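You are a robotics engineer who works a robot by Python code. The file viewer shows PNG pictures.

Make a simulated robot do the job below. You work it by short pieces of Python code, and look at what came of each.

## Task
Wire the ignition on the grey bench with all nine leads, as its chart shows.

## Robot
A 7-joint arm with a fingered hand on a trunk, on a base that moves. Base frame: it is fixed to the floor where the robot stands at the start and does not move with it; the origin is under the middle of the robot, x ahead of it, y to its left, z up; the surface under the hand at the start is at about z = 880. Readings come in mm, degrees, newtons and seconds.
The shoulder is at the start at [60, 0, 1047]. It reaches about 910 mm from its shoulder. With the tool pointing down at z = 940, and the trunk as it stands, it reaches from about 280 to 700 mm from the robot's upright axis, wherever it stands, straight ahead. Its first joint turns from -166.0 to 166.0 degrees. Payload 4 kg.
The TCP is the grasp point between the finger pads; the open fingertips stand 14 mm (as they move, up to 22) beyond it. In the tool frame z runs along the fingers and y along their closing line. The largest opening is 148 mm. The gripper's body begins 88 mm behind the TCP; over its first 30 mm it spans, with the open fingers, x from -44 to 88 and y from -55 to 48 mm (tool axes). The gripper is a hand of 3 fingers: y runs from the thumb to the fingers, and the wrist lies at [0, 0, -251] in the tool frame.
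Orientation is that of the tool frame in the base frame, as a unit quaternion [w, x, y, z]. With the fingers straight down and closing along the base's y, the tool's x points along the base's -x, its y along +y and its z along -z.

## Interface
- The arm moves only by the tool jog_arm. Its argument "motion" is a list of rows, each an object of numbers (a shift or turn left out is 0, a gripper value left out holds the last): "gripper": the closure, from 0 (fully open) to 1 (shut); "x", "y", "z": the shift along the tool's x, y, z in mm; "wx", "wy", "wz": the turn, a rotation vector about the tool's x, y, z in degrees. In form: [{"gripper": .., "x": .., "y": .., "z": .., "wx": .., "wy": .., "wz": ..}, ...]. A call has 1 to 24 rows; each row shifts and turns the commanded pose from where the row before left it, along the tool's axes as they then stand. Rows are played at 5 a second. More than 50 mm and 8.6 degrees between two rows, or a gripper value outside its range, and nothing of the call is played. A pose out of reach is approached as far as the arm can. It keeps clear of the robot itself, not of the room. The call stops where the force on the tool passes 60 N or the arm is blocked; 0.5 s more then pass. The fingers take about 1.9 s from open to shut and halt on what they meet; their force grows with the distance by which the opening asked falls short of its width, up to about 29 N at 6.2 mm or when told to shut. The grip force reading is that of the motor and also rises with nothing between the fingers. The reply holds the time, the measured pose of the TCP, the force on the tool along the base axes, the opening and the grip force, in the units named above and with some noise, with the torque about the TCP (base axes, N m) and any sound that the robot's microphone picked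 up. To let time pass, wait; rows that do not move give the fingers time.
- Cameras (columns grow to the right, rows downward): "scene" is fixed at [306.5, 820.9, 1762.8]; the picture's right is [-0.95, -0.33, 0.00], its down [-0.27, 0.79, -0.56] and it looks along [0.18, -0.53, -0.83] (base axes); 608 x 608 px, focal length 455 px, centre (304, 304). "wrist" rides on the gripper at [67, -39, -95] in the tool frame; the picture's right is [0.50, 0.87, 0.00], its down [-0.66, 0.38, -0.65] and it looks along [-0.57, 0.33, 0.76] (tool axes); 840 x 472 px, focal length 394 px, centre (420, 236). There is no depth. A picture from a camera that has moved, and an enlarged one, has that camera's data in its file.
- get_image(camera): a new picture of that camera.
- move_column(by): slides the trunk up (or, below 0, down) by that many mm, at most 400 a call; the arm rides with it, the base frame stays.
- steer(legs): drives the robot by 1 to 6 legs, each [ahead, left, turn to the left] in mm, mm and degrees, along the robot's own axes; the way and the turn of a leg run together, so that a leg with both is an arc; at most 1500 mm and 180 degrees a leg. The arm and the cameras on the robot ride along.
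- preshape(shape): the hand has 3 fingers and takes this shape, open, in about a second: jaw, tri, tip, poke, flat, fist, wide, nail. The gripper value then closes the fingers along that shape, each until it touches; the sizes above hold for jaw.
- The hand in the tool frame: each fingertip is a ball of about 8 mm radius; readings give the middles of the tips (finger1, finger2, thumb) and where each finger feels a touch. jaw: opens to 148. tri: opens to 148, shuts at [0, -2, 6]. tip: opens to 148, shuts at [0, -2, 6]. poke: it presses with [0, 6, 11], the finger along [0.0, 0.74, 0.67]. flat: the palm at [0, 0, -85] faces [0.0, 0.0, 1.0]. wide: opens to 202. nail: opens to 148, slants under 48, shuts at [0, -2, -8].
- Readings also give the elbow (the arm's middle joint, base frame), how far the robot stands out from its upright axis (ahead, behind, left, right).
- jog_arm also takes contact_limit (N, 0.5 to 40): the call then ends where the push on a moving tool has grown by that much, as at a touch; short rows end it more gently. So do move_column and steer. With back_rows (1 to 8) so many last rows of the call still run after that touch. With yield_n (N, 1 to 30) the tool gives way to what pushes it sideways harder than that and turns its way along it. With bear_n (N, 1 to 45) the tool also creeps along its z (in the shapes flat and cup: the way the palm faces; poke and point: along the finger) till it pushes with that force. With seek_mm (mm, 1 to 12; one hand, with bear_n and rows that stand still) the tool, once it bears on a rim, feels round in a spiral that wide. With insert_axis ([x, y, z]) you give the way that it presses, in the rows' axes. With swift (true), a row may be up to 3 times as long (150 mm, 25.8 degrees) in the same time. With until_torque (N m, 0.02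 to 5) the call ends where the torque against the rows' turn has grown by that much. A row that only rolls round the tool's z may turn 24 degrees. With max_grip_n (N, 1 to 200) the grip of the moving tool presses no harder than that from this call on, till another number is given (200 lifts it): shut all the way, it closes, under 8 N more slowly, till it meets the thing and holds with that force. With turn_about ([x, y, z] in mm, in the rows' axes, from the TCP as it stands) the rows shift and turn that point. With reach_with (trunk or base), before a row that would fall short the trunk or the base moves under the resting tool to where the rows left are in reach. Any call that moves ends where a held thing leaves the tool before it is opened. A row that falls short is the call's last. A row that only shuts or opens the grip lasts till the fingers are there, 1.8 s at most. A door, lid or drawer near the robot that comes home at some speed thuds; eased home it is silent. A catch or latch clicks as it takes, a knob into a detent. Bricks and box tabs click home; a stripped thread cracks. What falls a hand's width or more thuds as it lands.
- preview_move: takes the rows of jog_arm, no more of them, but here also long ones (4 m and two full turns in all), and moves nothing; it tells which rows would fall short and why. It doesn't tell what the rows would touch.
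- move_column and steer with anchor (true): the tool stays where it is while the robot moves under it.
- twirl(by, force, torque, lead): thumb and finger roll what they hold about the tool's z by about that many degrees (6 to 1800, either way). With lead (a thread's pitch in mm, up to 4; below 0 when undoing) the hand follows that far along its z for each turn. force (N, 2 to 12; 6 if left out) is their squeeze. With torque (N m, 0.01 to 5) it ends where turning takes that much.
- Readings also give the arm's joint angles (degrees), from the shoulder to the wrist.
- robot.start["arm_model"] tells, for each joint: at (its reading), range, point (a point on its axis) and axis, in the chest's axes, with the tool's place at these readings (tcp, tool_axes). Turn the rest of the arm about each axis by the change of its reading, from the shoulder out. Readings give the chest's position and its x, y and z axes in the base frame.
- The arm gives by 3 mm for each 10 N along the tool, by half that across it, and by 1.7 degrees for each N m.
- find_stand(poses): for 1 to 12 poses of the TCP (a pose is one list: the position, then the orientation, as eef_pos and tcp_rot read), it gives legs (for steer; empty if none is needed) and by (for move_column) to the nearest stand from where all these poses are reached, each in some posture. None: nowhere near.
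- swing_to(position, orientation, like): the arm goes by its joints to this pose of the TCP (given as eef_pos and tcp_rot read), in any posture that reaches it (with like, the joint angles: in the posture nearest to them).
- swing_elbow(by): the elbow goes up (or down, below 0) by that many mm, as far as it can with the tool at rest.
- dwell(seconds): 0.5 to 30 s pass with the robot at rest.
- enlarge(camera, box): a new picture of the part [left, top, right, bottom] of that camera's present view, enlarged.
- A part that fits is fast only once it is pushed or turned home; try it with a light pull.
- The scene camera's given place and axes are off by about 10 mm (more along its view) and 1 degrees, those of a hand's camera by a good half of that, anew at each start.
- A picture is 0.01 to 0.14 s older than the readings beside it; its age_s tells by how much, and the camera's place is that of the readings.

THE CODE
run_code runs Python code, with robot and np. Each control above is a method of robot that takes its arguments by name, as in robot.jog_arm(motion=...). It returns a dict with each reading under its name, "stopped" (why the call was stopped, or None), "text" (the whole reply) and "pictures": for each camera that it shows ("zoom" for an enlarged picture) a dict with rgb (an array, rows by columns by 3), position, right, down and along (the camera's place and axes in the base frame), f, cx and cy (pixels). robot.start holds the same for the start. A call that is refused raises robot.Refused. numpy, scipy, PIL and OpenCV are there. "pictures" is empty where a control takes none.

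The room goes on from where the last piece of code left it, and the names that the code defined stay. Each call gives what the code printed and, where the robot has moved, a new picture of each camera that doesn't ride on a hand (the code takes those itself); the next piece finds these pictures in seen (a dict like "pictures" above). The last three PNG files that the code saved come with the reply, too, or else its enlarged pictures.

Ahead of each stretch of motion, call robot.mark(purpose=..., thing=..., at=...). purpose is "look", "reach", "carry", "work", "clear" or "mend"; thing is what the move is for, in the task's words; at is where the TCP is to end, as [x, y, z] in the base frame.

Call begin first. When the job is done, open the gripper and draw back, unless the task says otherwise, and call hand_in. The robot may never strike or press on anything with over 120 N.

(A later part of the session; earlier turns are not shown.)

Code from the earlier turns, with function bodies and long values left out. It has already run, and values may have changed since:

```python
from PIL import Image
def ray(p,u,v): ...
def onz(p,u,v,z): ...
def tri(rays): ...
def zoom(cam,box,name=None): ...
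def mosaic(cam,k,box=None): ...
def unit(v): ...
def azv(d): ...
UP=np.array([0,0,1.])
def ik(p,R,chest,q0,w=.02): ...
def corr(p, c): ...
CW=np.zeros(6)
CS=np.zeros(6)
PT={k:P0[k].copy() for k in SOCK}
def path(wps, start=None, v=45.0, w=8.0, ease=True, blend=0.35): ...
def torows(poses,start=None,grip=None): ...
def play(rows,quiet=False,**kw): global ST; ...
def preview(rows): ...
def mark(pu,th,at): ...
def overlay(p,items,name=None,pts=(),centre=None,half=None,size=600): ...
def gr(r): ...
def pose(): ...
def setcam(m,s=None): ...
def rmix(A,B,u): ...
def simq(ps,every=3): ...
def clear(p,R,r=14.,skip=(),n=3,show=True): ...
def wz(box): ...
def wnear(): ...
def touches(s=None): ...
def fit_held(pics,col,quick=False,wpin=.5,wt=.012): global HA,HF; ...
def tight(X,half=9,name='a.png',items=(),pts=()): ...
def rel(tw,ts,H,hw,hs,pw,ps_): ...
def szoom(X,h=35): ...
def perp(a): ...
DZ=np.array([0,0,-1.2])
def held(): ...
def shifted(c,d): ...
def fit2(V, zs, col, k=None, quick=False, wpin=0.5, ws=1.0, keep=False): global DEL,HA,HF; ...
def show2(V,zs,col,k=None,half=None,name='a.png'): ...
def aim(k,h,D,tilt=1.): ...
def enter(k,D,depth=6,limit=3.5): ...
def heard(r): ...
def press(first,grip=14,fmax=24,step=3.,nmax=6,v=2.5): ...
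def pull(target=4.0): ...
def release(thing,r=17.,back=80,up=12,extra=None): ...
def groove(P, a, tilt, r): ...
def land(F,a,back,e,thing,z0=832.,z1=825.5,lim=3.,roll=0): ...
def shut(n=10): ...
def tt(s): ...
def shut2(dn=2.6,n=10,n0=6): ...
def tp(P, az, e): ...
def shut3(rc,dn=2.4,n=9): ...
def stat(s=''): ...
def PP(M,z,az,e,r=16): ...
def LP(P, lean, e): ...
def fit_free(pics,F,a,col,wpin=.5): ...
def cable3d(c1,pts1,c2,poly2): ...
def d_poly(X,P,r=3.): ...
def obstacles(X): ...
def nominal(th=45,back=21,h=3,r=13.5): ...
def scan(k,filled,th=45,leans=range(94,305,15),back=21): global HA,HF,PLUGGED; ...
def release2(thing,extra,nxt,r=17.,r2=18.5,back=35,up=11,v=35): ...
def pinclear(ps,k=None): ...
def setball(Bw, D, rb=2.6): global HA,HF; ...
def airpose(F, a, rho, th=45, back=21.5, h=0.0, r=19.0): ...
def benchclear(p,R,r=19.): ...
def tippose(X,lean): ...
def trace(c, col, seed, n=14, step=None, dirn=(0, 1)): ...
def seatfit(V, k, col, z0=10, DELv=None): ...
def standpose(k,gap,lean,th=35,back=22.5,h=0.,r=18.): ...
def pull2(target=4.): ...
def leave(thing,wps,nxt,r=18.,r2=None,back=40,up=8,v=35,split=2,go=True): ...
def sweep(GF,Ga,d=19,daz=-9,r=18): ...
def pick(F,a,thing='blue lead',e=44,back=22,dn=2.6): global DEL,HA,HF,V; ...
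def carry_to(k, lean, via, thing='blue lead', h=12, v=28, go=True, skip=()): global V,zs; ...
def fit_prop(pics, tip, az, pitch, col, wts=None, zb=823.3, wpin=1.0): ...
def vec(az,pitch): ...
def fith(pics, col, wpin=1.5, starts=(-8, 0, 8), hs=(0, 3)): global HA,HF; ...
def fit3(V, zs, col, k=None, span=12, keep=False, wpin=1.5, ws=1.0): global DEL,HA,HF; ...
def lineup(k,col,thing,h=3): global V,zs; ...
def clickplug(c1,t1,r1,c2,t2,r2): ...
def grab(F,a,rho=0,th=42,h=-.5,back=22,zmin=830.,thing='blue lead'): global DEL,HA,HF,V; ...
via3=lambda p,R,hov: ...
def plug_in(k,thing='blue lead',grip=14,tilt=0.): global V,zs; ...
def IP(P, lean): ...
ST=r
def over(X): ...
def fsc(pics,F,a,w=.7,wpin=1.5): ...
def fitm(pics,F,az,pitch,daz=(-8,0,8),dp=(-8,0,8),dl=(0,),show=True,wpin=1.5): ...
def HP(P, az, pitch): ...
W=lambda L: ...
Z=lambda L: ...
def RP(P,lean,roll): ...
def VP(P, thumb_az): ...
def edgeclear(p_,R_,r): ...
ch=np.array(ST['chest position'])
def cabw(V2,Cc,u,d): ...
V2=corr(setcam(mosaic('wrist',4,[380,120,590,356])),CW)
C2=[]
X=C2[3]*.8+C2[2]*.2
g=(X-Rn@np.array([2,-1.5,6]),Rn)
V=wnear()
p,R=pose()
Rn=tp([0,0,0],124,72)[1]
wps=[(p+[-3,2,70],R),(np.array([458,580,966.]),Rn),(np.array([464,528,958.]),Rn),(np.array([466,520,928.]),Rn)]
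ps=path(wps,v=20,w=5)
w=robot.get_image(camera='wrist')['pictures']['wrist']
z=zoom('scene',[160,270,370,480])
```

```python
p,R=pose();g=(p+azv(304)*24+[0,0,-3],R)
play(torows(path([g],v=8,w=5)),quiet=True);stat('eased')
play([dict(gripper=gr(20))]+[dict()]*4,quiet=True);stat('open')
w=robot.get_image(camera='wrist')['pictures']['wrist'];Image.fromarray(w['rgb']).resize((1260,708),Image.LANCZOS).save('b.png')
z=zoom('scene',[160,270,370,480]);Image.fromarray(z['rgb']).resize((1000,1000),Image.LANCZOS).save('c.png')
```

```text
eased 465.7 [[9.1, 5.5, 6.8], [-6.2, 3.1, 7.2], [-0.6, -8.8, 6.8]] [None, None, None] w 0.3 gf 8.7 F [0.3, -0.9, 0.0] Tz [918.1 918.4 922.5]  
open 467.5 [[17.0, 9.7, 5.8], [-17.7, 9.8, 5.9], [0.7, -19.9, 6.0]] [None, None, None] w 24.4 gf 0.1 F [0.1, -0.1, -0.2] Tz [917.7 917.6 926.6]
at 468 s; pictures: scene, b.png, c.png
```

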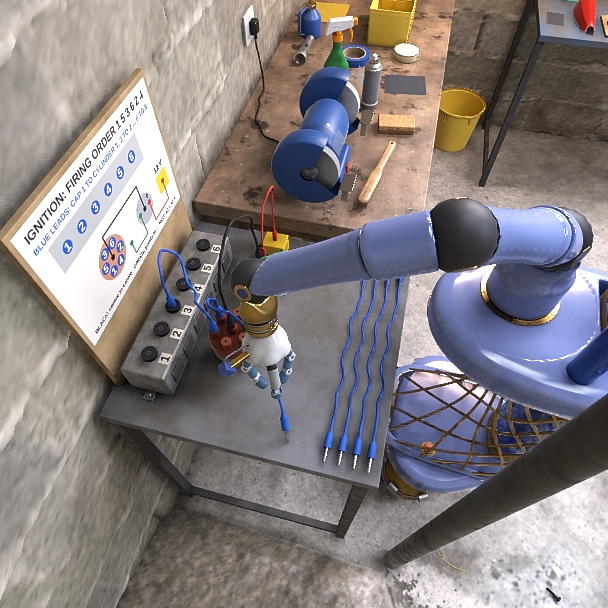

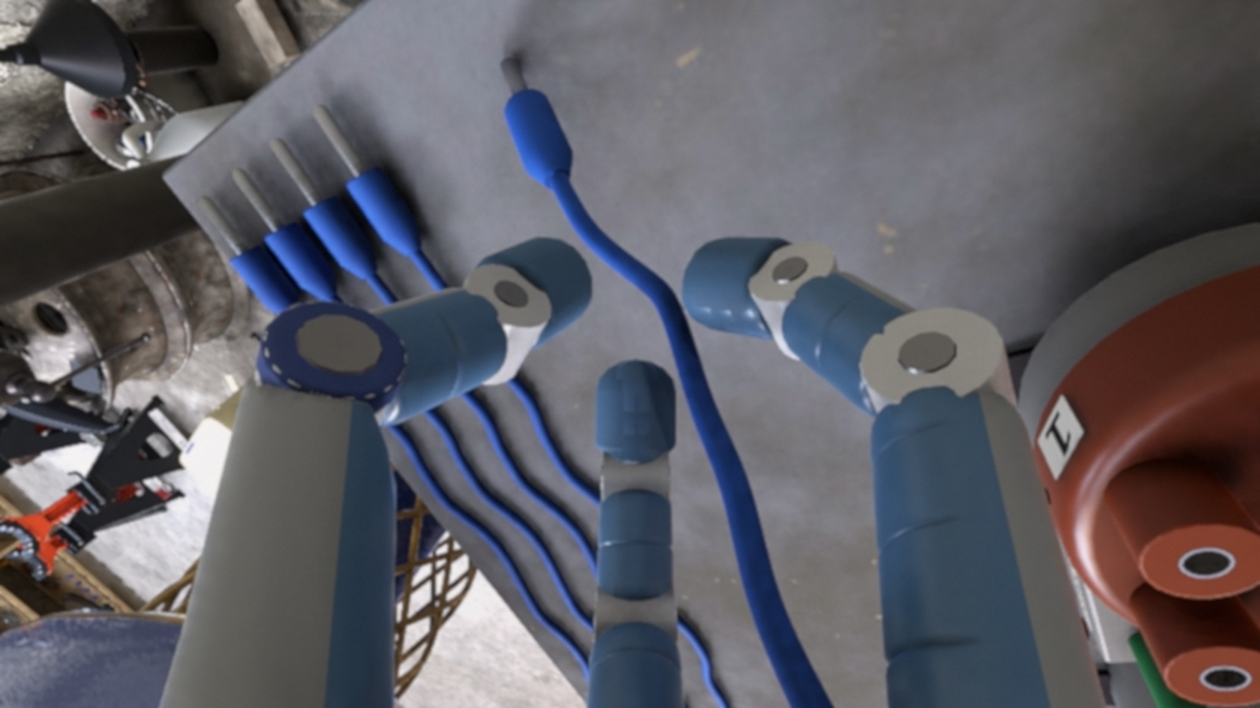

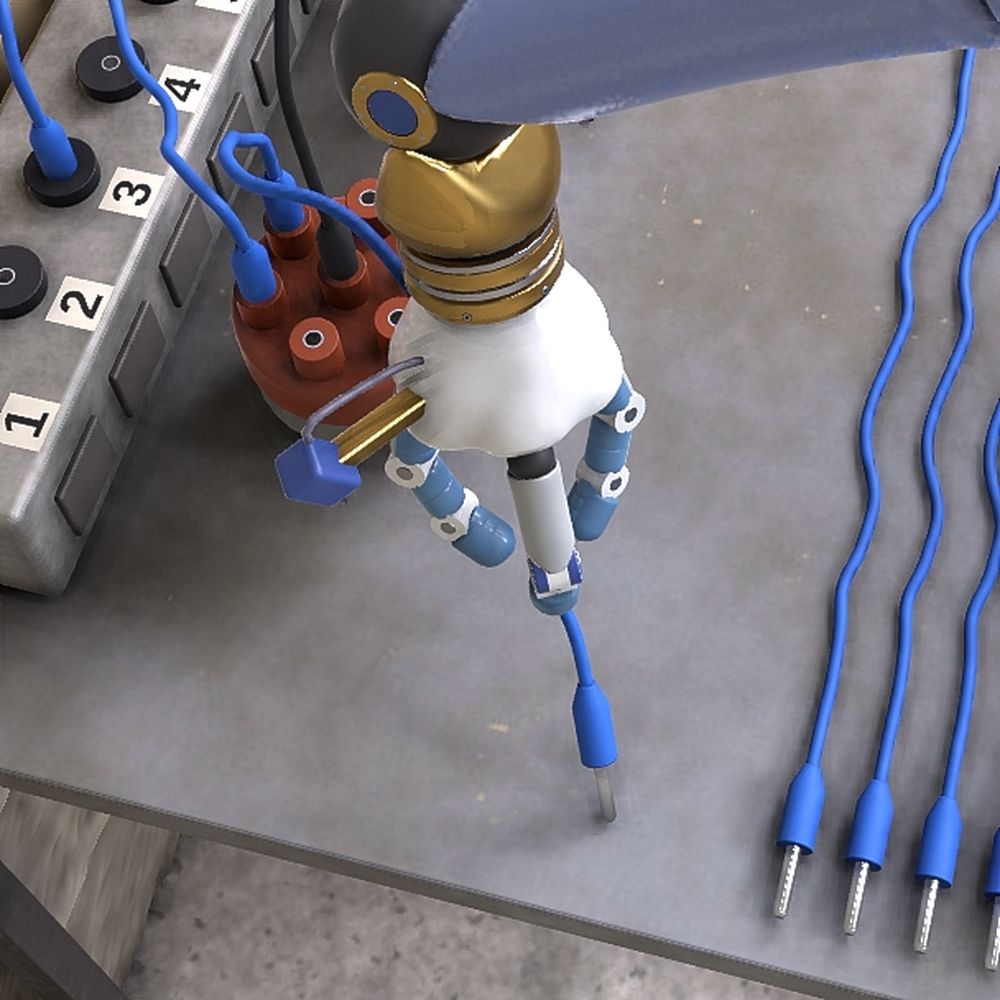

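```python
wb=corr(setcam(w),CW);zc=shifted(corr(z,CS),-DZ);sz=608/1000
tip,e=tri([ray(wb,509/1.5,61/1.5),ray(zc,609*sz,818*sz)]);re_,e2=tri([ray(wb,558/1.5,180/1.5),ray(zc,587*sz,686*sz)]);a0=unit(tip-re_);print(tip,re_,e,e2)
V=wz([290,20,430,140]);zs=szoom(re_+a0*30,28)
F,a=fitm([V,shifted(zs,-DZ)],re_+a0*36,np.degrees(np.arctan2(a0[1],a0[0])),np.degrees(np.arcsin(a0[2])),daz=(-3,3),dp=(-4,4))
g=airpose(F,a,0,th=39,h=-3.8,back=22,r=19.5);simq([g],1);clear(*g,19.5,skip=('cable blue6',))
```

```text
[427.6 572.6 822.5] [448.6 534.3 867.9] [0.48653209826147353, 0.48653209826182064] [0.35358099635107937, 0.3535809963509934]
face [436.8 555.  843.5] az 120.3 pitch -46.9 tip [426.4 572.7 821.6] [2.27, 2.27, 2.27, 2.27]
[441.1 547.7 863.6] [-69.  62. -44.  84.  53.  56.  68.] 0.0 elbow [ 184.   451.7 1282.8] wrist [ 450.2  532.1 1114. ] cam [482.7 609.2 961.2]
[(116.7, 'cap', 'f1-mid'), (127.0, 'tcap1', 'f1-mid'), (131.2, 'tcap5', 'f1-mid')]
at 468 s; pictures: a.png
```

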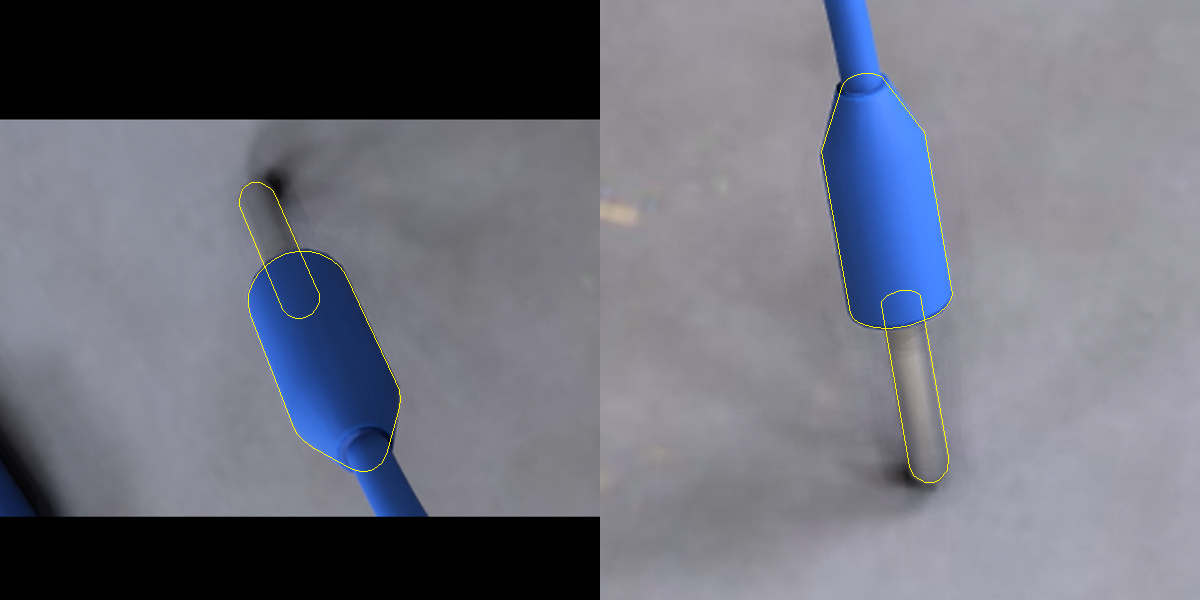

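```python
g=airpose(F,a,0,th=38,h=-2,back=33,r=20);p,R=pose()
mark('reach','blue lead',g[0]);play(torows(path([g],v=13,w=5)),quiet=True);stat('near')
V=wnear();zs=szoom(F,28);F0,a0=F,a
F,a=fitm([V,shifted(zs,-DZ)],F,120,-46,daz=(0,),dp=(-6,0,6));Image.open('a.png').save('b.png')
if np.linalg.norm(F-F0)<6 and fsc([V],F,a)>1.4: h_=grab(F,a,rho=0,th=39,h=-4.2,back=22.5,zmin=0.)
```

```text
near 469.5 [[17.0, 9.7, 5.8], [-17.7, 9.8, 5.9], [0.7, -19.9, 6.0]] [None, None, None] w 24.4 gf 0.1 F [0.2, -0.4, -0.1] Tz [865.3 865.1 867.8]  
face [442.  554.3 843.4] az 115.6 pitch -21.6 tip [429.9 579.4 832.3] [0.87, 0.87, 0.86]
at 470 s; pictures: scene, a.png, b.png
```

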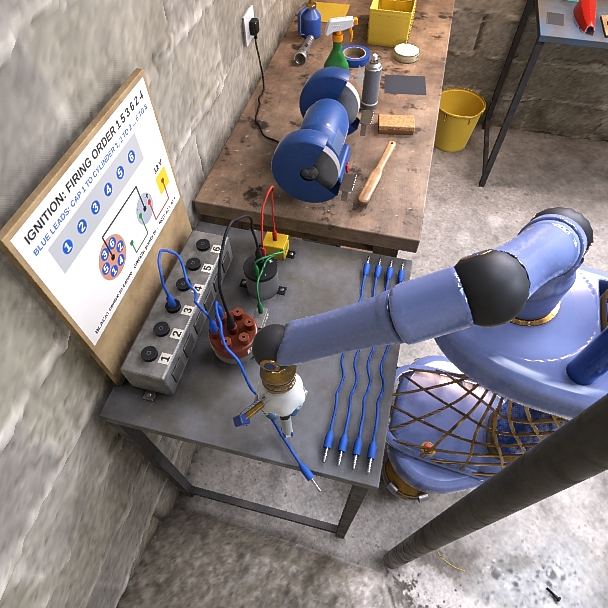

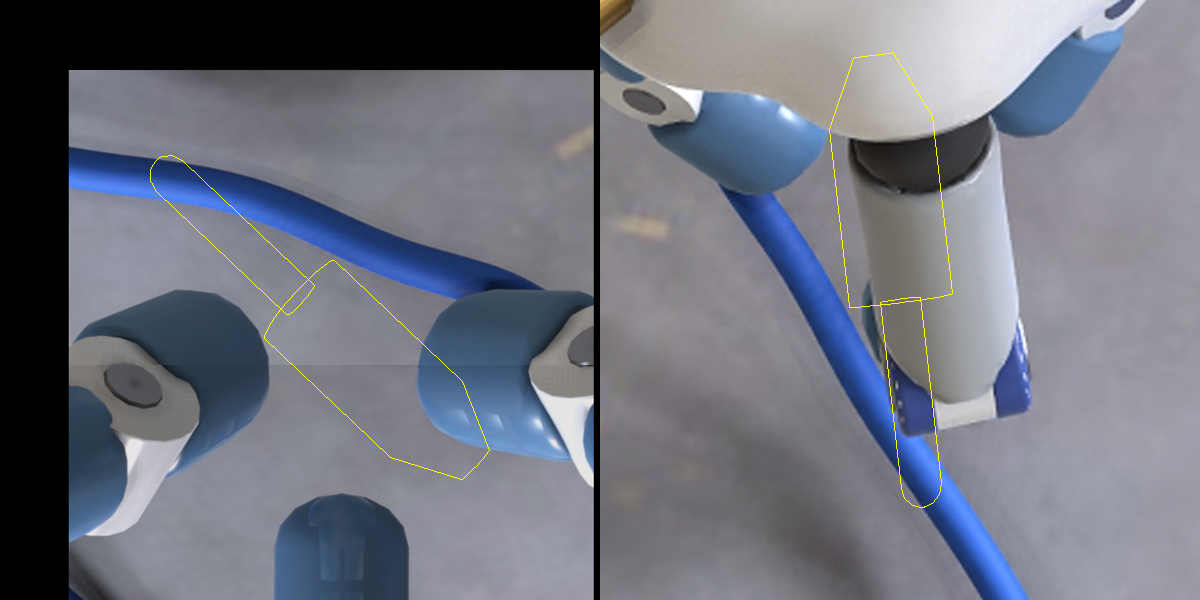

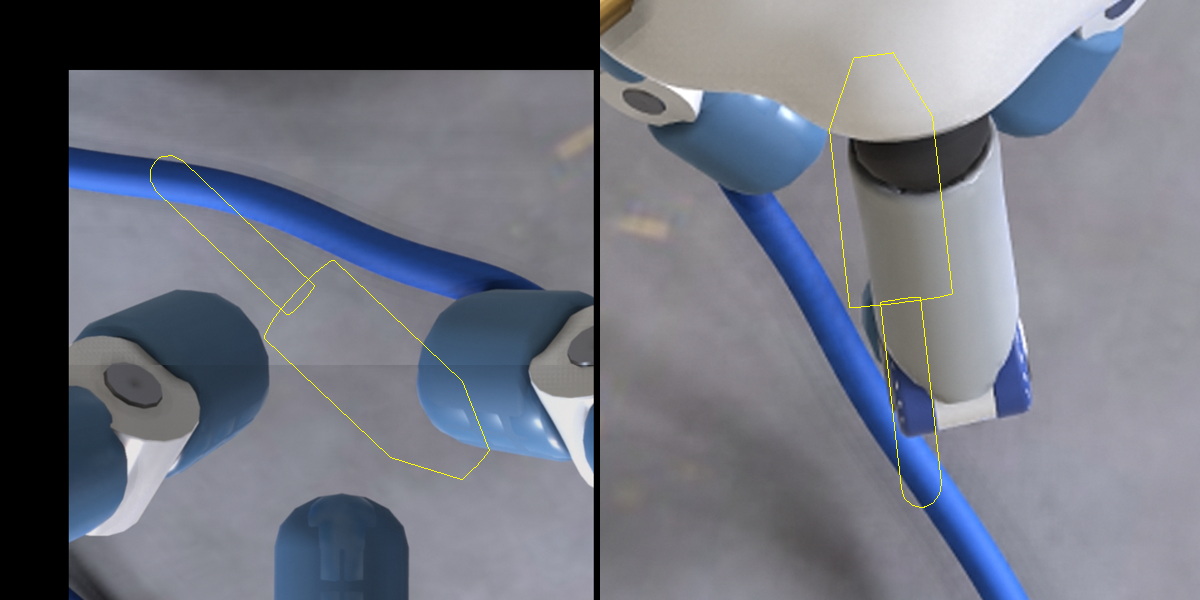

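```python
w=robot.get_image(camera='wrist')['pictures']['wrist'];Image.fromarray(w['rgb']).resize((1260,708),Image.LANCZOS).save('b.png')
z=zoom('scene',[250,410,360,520]);Image.fromarray(z['rgb']).resize((1000,1000),Image.LANCZOS).save('c.png')
```

```text
at 470 s; pictures: b.png, c.png
```

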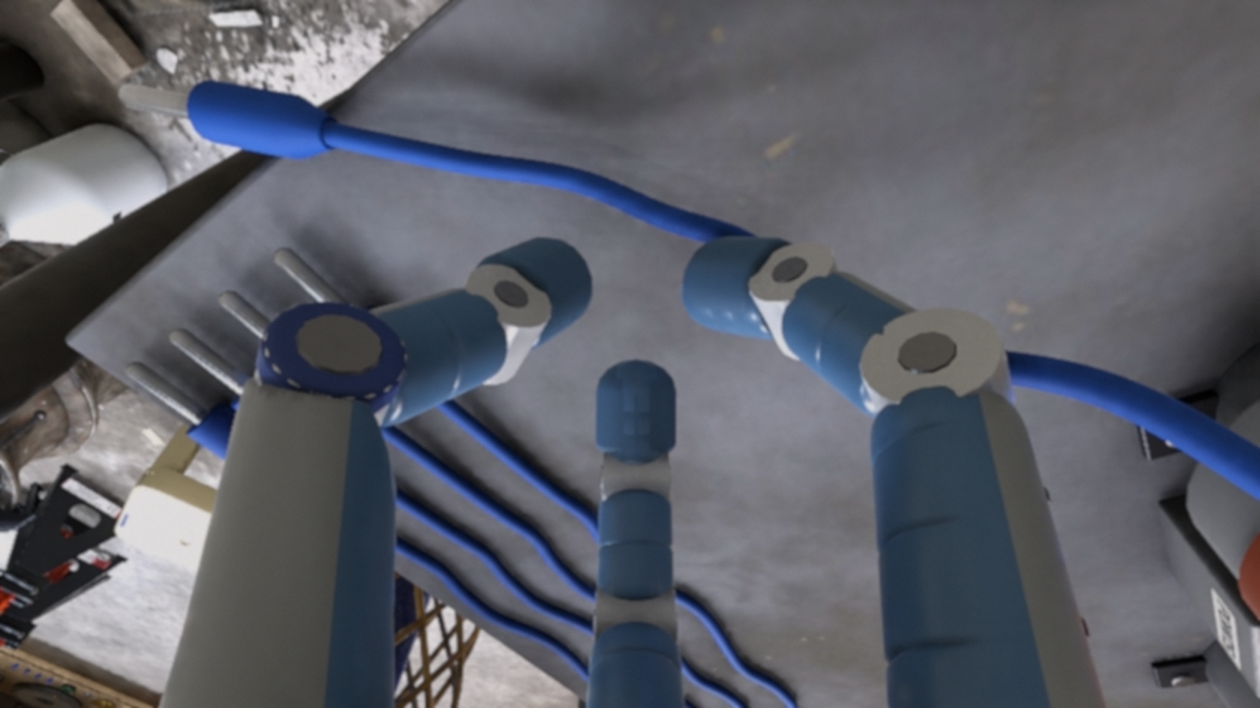

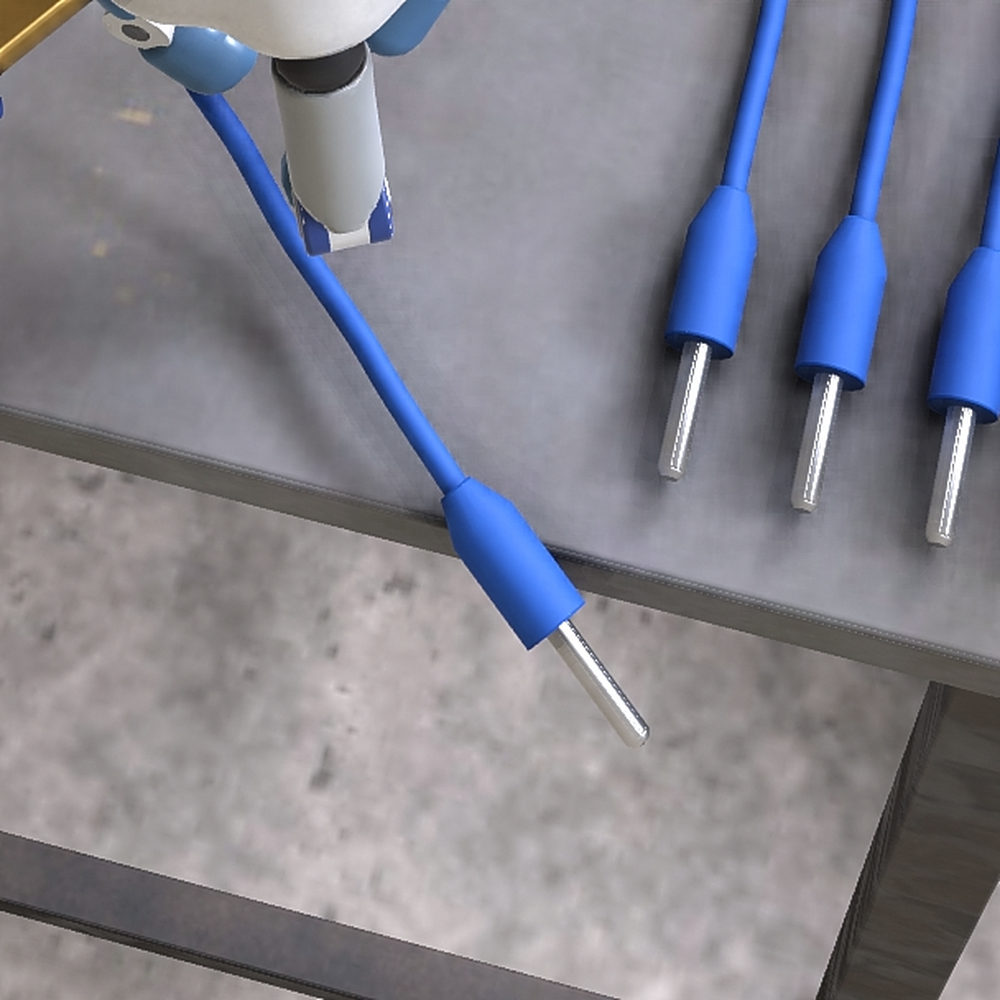

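```python
wb=corr(setcam(w),CW);zc=shifted(corr(z,CS),-DZ)
tip,e=tri([ray(wb,121/1.5,93/1.5),ray(zc,643*sz,741*sz)]);re_,e2=tri([ray(wb,328/1.5,132/1.5),ray(zc,456*sz,488*sz)]);a0=unit(tip-re_);print(tip,re_,e,e2)
V=wz([60,20,260,140]);F,a=fitm([V,zc],re_+a0*36,np.degrees(np.arctan2(a0[1],a0[0])),np.degrees(np.arcsin(a0[2])),daz=(-3,3),dp=(-4,4));print(over(F),F-a*22,over(F-a*22))
q0=np.array(ST['joint angles'])
for rho in(0,10,20,30,40):
    out=[]
    for th in(38,44,50):
        g=airpose(F,a,rho,th=th,h=-3.3,back=21,r=18.5);q,e=ik(*g,ch,q0);out.append((th,edgeclear(*g,18.5),int(q[3]),round(float(e))))
    print(' ',rho,out)
```

```text
[335.3 643.1 817.9] [388.7 608.3 831. ] [0.3958295973899943, 0.3958295973899437] [0.15172421285858567, 0.15172421285872312]
face [359.6 626.7 823.4] az 146.7 pitch -11.1 tip [335.  642.9 817.6] [2.33, 2.33, 2.3, 2.3]
16.31971718146666 [377.6 614.9 827.6] 3.1804953522049315
  0 [(38, (-3.3, 'f2-tip'), 64, 0), (44, (-3.3, 'f2-tip'), 68, 0), (50, (-3.3, 'f2-tip'), 71, 0)]
  10 [(38, (-0.6, 'f2-tip'), 53, 0), (44, (-0.6, 'f2-tip'), 56, 0), (50, (-0.6, 'f2-tip'), 58, 0)]
  20 [(38, (2.2, 'f2-tip'), 35, 0), (44, (2.2, 'f2-tip'), 38, 0), (50, (2.2, 'f2-tip'), 39, 0)]
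  30 [(38, (0.6, 'f1-mid'), 12, 10), (44, (2.2, 'f1-tip'), 12, 11), (50, (3.3, 'f1-tip'), 12, 12)]
  40 [(38, (-4.0, 'f1-mid'), 12, 31), (44, (-0.7, 'f1-tip'), 12, 34), (50, (0.6, 'f1-tip'), 12, 37)]
at 470 s; pictures: a.png
```

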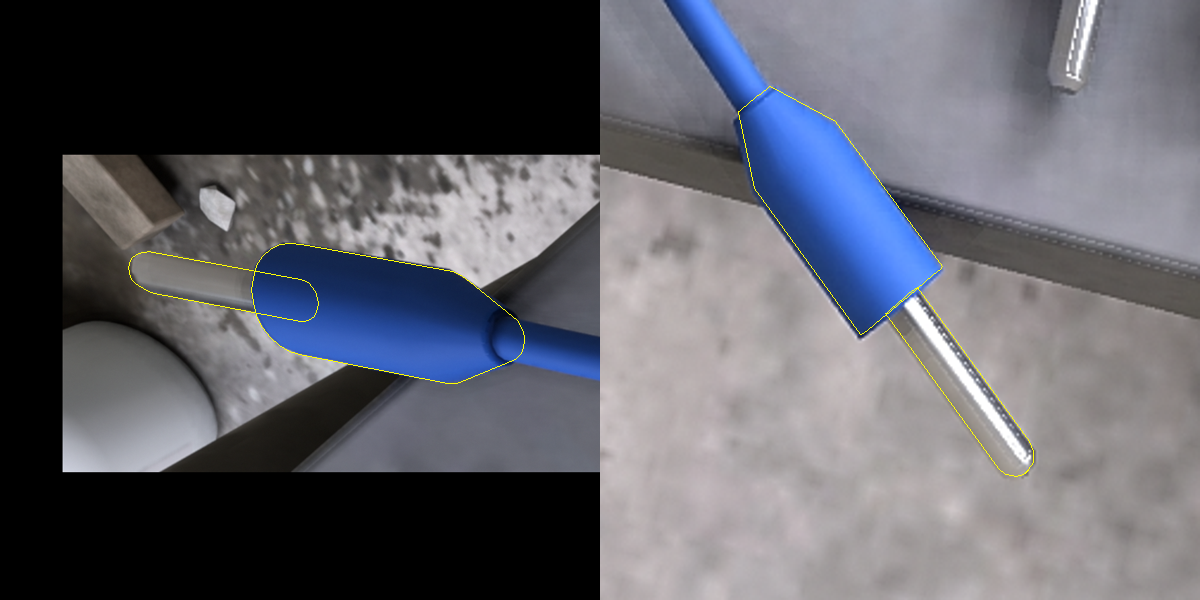

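```python
g=airpose(F,a,21,th=41,h=20,back=21.5,r=18.5);p,R=pose()
ps=path([(p+[-8,8,14],rmix(R,g[1],.2)),(g[0]+[8,-4,14],rmix(R,g[1],.9)),g],v=18,w=7);simq(ps,4)
mark('reach','blue lead',g[0]);play(torows(ps,grip=gr(19)),quiet=True);stat('near')
V=wnear();zs=szoom(F,28);F0,a0=F,a
F,a=fitm([V,shifted(zs,-DZ)],F,146.7,-11,daz=(-3,3),dp=(-4,4));Image.open('a.png').save('b.png')
if np.linalg.norm(F-F0)<4 and fsc([V],F,a)>1.4: h_=grab(F,a,rho=21,th=41,h=-3.6,back=21.5,zmin=0.)
```

```text
[441.1 544.6 877.7] [-65.  60. -41.  83.  52.  59.  66.] 0.0 elbow [ 197.9  439.3 1292.6] wrist [ 465.4  520.8 1126.4] cam [486.9 603.9 974.8]
[404.9 595.6 875.8] [-55.  69. -32.  60.  53.  82.  66.] 0.0 elbow [ 252.5  427.8 1235.8] wrist [ 516.4  558.9 1097.6] cam [473.4 654.6 958.6]
[377.4 628.3 855.5] [-47.  85. -26.  32.  57.  97.  73.] 0.0 elbow [ 289.3  410.6 1143.5] wrist [ 540.3  591.9 1043. ] cam [457.6 689.8 924.9]
near 471.8 [[16.4, 9.2, 5.5], [-16.8, 9.6, 6.3], [0.1, -19.1, 6.5]] [None, None, None] w 21.0 gf 0.1 F [0.2, -0.7, -0.9] Tz [841.4 852.2 862.3]  
face [375.6 617.6 823.9] az 133.0 pitch 20.4 tip [356.4 638.1 834.4] [0.75, 0.44, 0.44, 0.33]
at 472 s; pictures: scene, a.png, b.png
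```

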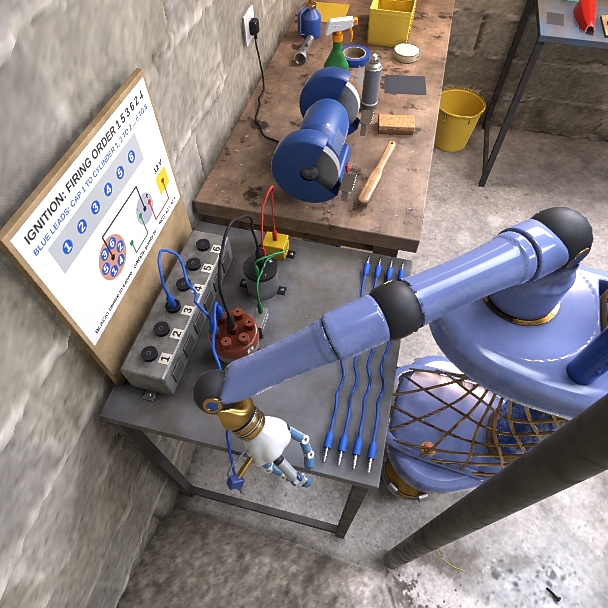

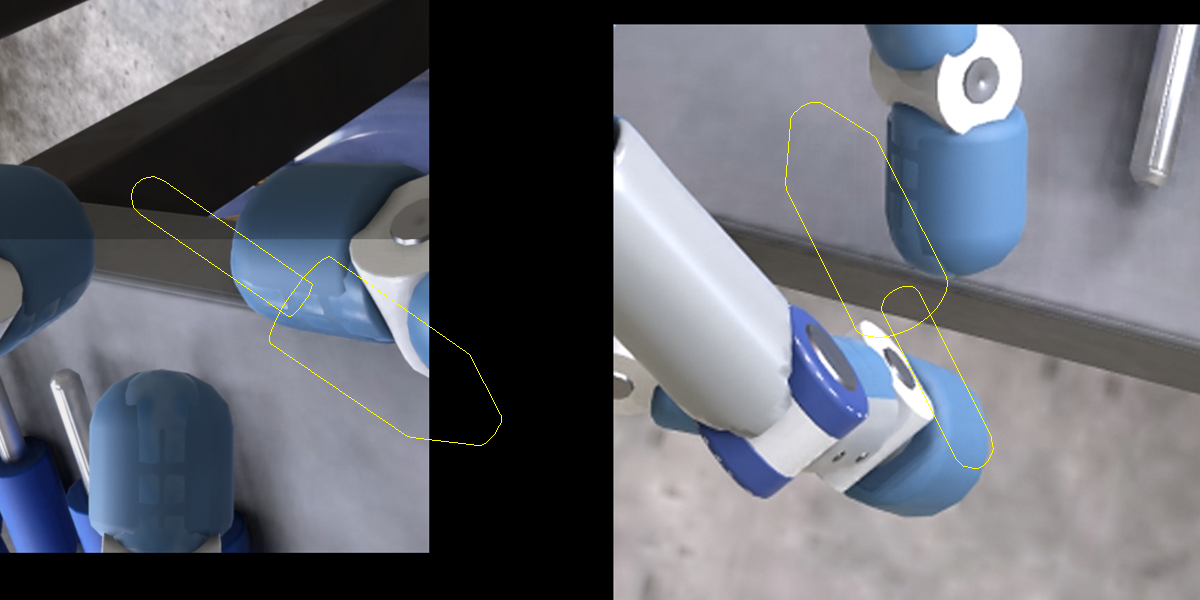

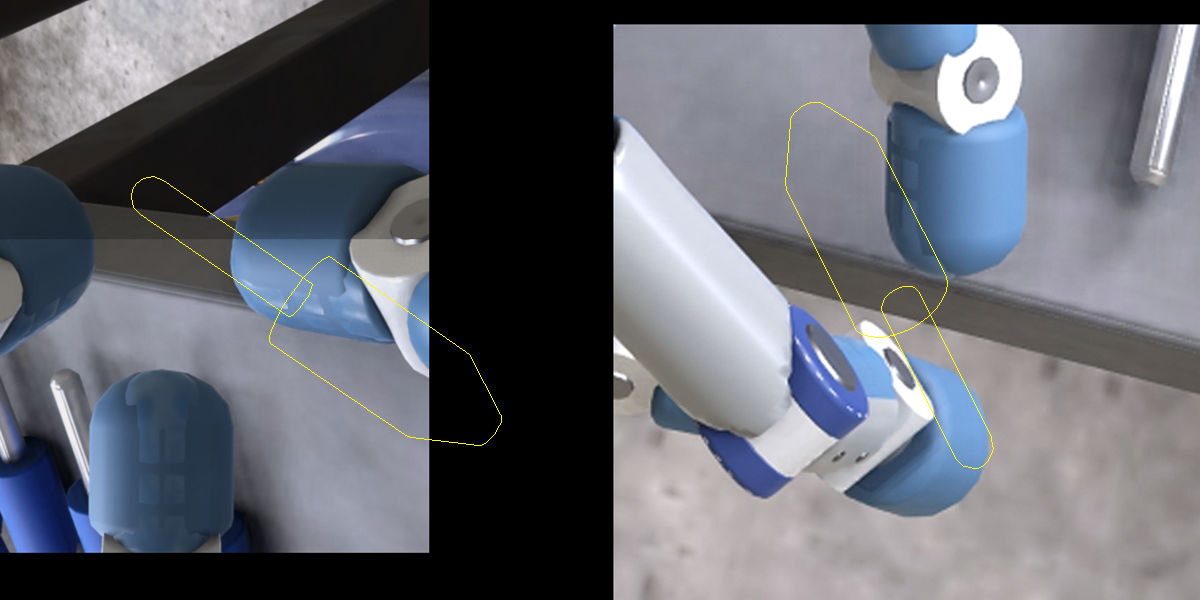

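```python
w=robot.get_image(camera='wrist')['pictures']['wrist'];Image.fromarray(w['rgb']).resize((1260,708),Image.LANCZOS).save('b.png')
z=zoom('scene',[150,290,360,500]);Image.fromarray(z['rgb']).resize((1000,1000),Image.LANCZOS).save('c.png')
```

```text
at 472 s; pictures: b.png, c.png
```

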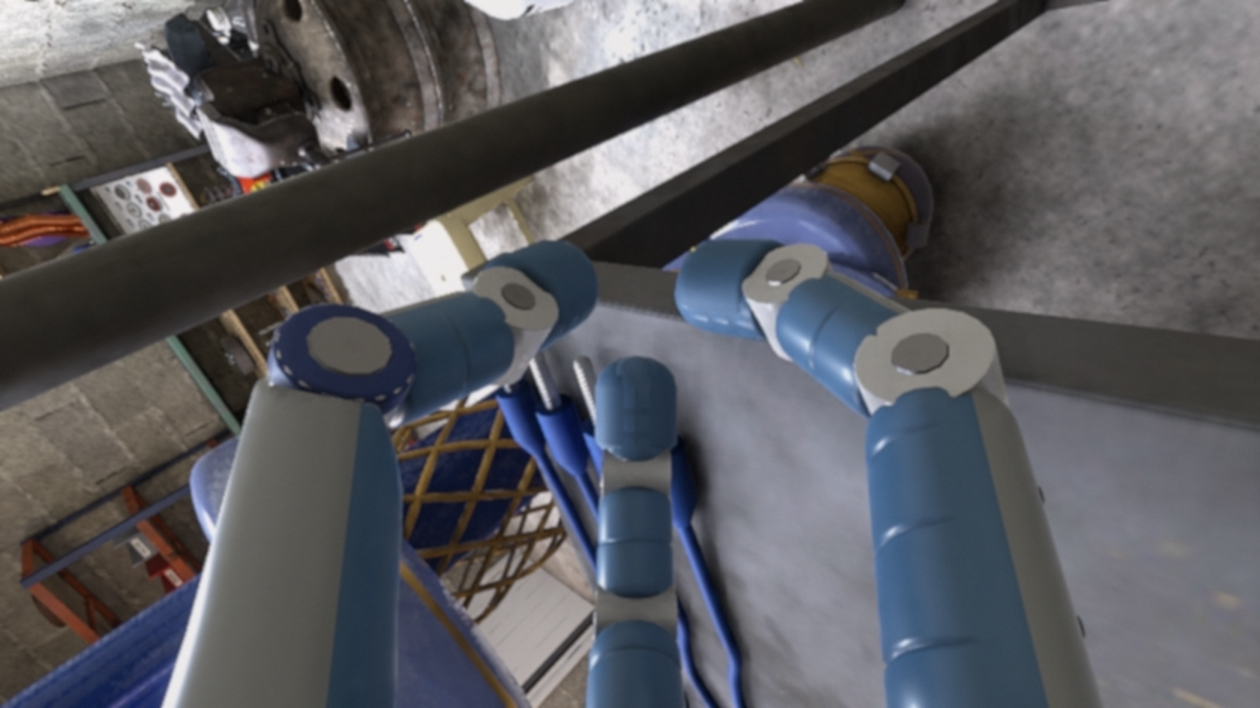

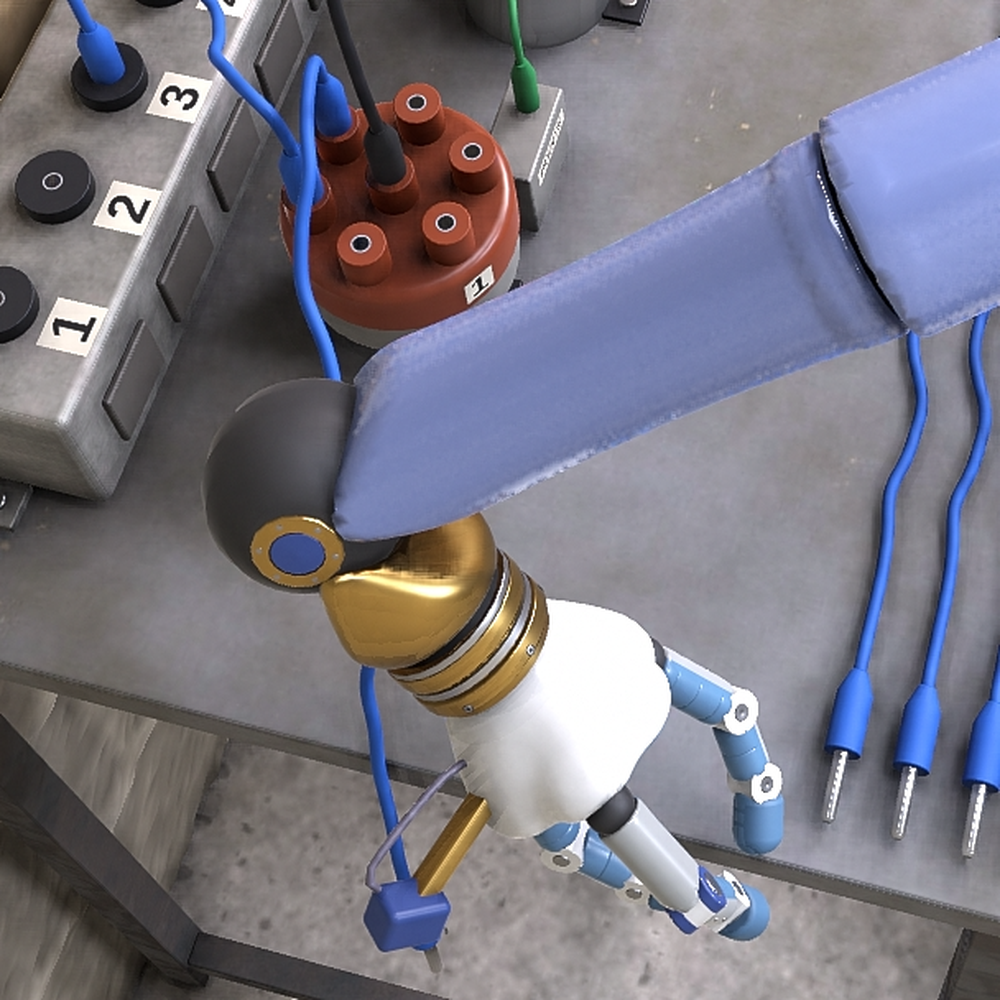

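```python
zc=shifted(corr(z,CS),-DZ);Xe=onz(zc,378*sz,757*sz,823);print(Xe,over(Xe))
scab=Z([(400,875),(388,810),(378,757),(370,710),(369,670)]);zc_old=zc
da=unit(np.r_[(PT['cap6']-Xe)[:2],0]);Xc=Xe+da*28+UP*24;az=np.degrees(np.arctan2(-da[1],-da[0]));print(Xc,az)
Rn=tp([0,0,0],az+4,68)[1];g=(Xc+UP*30-Rn@np.array([0,-1,6.]),Rn);p,R=pose()
ps=path([(p+[30,-5,45],rmix(R,Rn,.3)),(g[0]+[-25,0,18],rmix(R,Rn,.9)),g],v=24,w=7);simq(ps,3);t=preview(torows(ps))
if 'every row' in t:
    mark('mend','blue lead',g[0]);play(torows(ps,grip=gr(21)),quiet=True);stat('above')
    V2=corr(setcam(mosaic('wrist',4,[380,60,590,296])),CW);overlay(V2,[],'a.png',pts=[Xe,Xc])
```

```text
[536.1 623.2 823. ] -0.09765838735517392
[547.7 597.7 847. ] 114.51142069396148
[386.  627.5 866.4] [-47.  82. -25.  36.  55.  95.  72.] 0.0 elbow [ 287.9  411.3 1163.3] wrist [ 541.5  586.7 1059.1] cam [465.3 686.8 938.6]
[438.  616.5 901.1] [-48.  72. -29.  48.  55.  86.  71.] 0.0 elbow [ 281.1  407.2 1220.6] wrist [ 551.9  554.1 1115.9] cam [511.4 664.  987. ]
[507.6 599.1 900.4] [-45.  72. -32.  47.  56.  78.  72.] 0.0 elbow [ 293.   393.7 1223.4] wrist [ 576.8  521.8 1128.9] cam [572.1 636.4 997.8]
[549.2 594.9 882.2] [-43.  76. -33.  41.  57.  74.  75.] 0.0 elbow [ 307.2  384.3 1199.6] wrist [ 594.1  512.3 1114.9] cam [607.8 627.4 984.9]
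preview: every row is in reach
fingertips at the last pose, as now bent (base frame): [[566.0, 597.0, 872.0], [537.0, 580.0, 872.0], [539.0, 612.0, 882.0]]
above 474.9 [[17.4, 10.2, 6.1], [-17.8, 10.4, 5.6], [0.3, -21.4, 5.7]] [None, None, None] w 25.2 gf 0.1 F [-0.6, -1.0, -0.5] Tz [870.1 870.7 882.4]
at 476 s; pictures: scene, a.png
```

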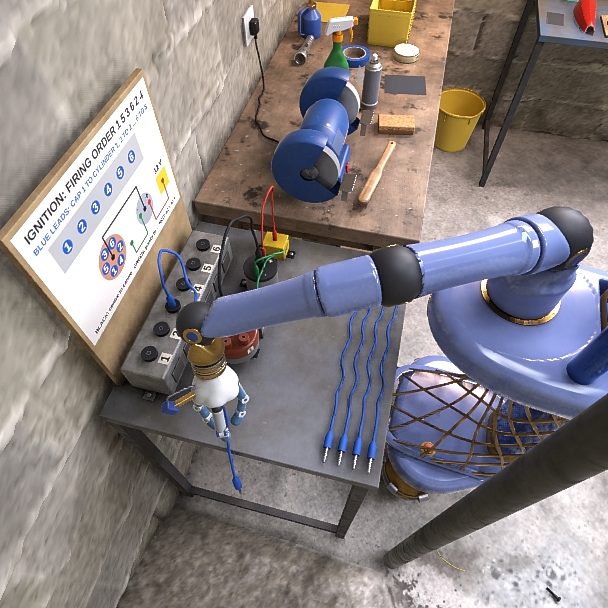

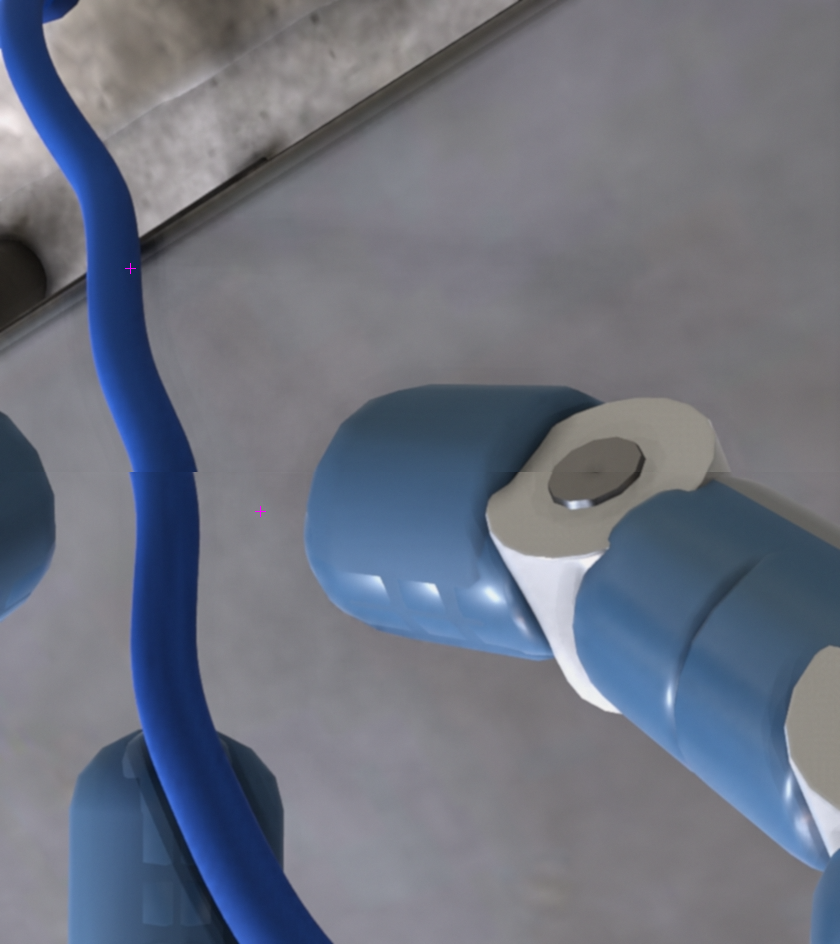

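```python
p,R=pose();C2=[]
for (u,v),wd in(((115,280),52),((150,430),59),((167,530),63),((167,650),66),((215,800),70),((285,935),76)):
    o,d=ray(V2,u,v);X=o+d*(V2['f']*6.0/wd)/(d@V2['along']);C2.append(X);print(X,round(over(X)),(R.T@(X-p)).round(1))
print();P_=cable3d(V2,[(115,280),(150,430),(167,530),(167,650)],zc_old,scab+[(372*sz,620*sz),(365*sz,520*sz)])
```

```text
[531.5 622.6 818.2] 0 [-1.7 -7.2 69.2]
[539.7 609.3 844.3] -14 [-1.  -2.5 39.2]
[542.9 602.1 857.4] -22 [-1.6 -0.1 24.1]
[543.  594.3 868.5] -29 [-5.3  2.1 11.3]
[546.6 583.8 880. ] -40 [-7.2  8.  -3.5]
[553.3 576.2 891.7] -48 [ -5.   12.8 -18.1]

[535.7 623.1 826.9] 0.0
[541.6 610.  848.1] 0.1
[543.7 602.3 858.9] 0.1
[544.5 595.  871.2] 0.2
at 476 s; pictures: none, as the robot has not moved
```

```python
X=(P_[3]+C2[3])/2;g=(X-R@np.array([0,-1.5,6.]),R)
play(torows(path([g],v=5,w=5),grip=lambda u:gr(21-4*u))+[dict(gripper=gr(9.7)),dict(),dict()],quiet=True,max_grip_n=9);stat('caged')
V=wnear();Image.fromarray(V['rgb']).save('a.png')
```

```text
caged 478.0 [[8.3, 5.3, 5.0], [-8.5, 4.7, 4.9], [0.1, -9.5, 4.4]] [None, None, None] w 6.7 gf 9.1 F [-1.0, 0.2, -0.4] Tz [868.7 869.1 874.9]
at 478 s; pictures: scene, a.png
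```

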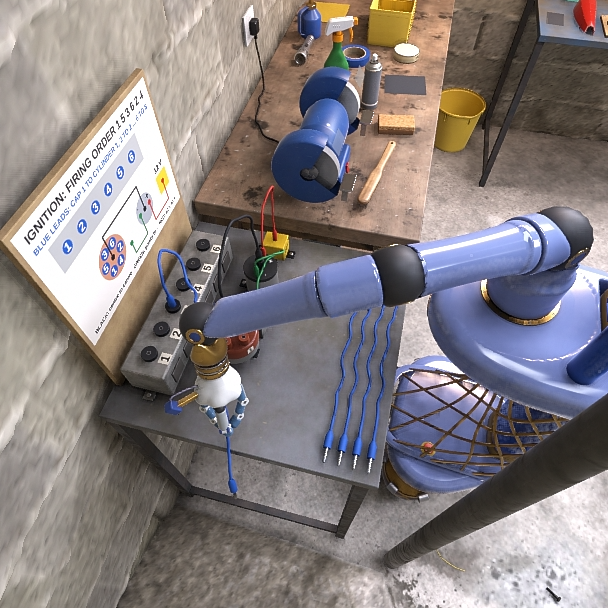

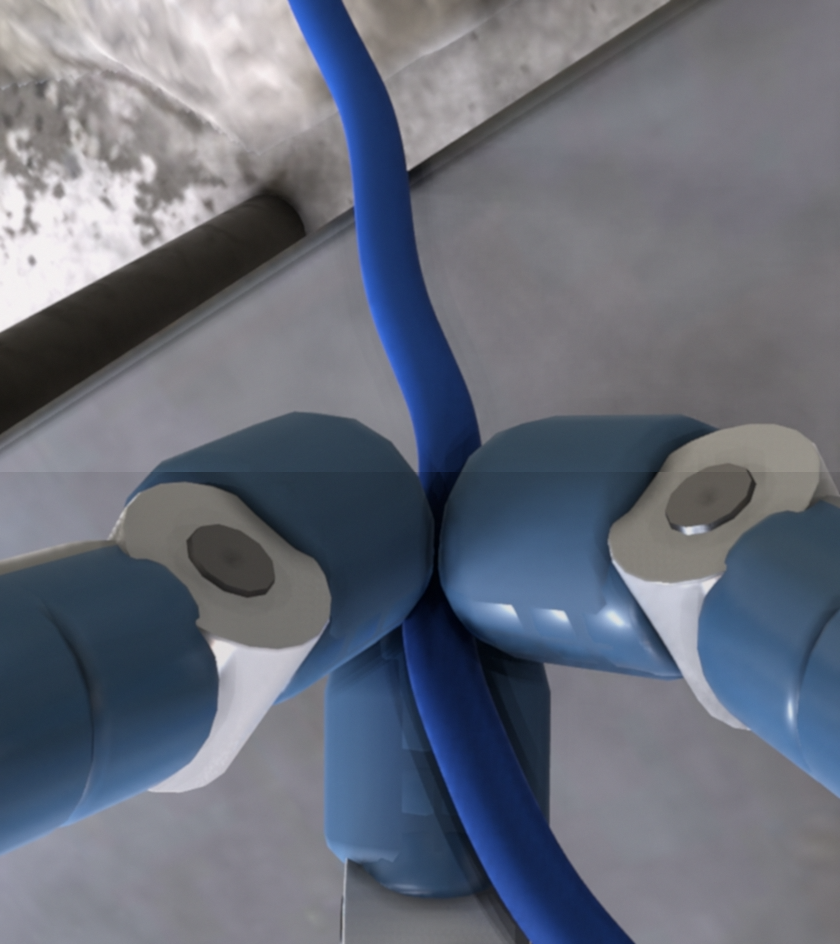

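```python
p,R=pose();Rn=tp([0,0,0],132,72)[1]
play([dict(),dict()],quiet=True,max_grip_n=1);stat('eased')
wps=[(np.array([500,622,872.]),rmix(R,Rn,.35)),(np.array([452,636,868.]),rmix(R,Rn,.7))]
ps=path(wps,v=12,w=5);simq(ps,4);play(torows(ps),quiet=True,max_grip_n=1);stat('slid')
w=robot.get_image(camera='wrist')['pictures']['wrist'];Image.fromarray(w['rgb']).resize((1260,708),Image.LANCZOS).save('b.png')
```

```text
eased 479.3 [[8.3, 5.3, 5.0], [-9.0, 5.8, 6.4], [0.3, -10.0, 6.1]] [None, None, None] w 5.8 gf 1.3 F [0.3, -0.5, -0.4] Tz [868.7 867.3 873.5]  
[540.7 595.1 875.1] [-44.  75. -33.  44.  57.  73.  73.] 0.0 elbow [ 301.7  389.9 1204.1] wrist [ 586.8  513.5 1107.9] cam [599.5 628.3 977.4]
[503.8 618.7 872.3] [-50.  72. -33.  51.  57.  70.  71.] 0.0 elbow [ 277.2  411.4 1219.6] wrist [ 552.2  544.  1106.9] cam [558.8 657.3 974.8]
[462.5 632.9 868.9] [-55.  69. -32.  59.  56.  67.  67.] 0.0 elbow [ 249.5  429.2 1239. ] wrist [ 512.9  565.7 1105.4] cam [513.2 677.1 971.4]
[452. 636. 868.] [-57.  68. -32.  61.  56.  66.  66.] 0.0 elbow [ 242.5  432.9 1243.4] wrist [ 502.7  570.7 1105. ] cam [501.5 681.5 970.6]
slid 481.6 [[10.5, 6.8, 5.6], [-10.6, 6.3, 7.7], [-0.3, -9.9, 5.0]] [None, None, None] w 5.8 gf 1.5 F [0.9, -1.7, 0.6] Tz [865.3 863.4 871.6] stopped in row 8: the held thing left the tool; the commanded pose is now the measured one
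at 482 s; pictures: scene, b.png
```

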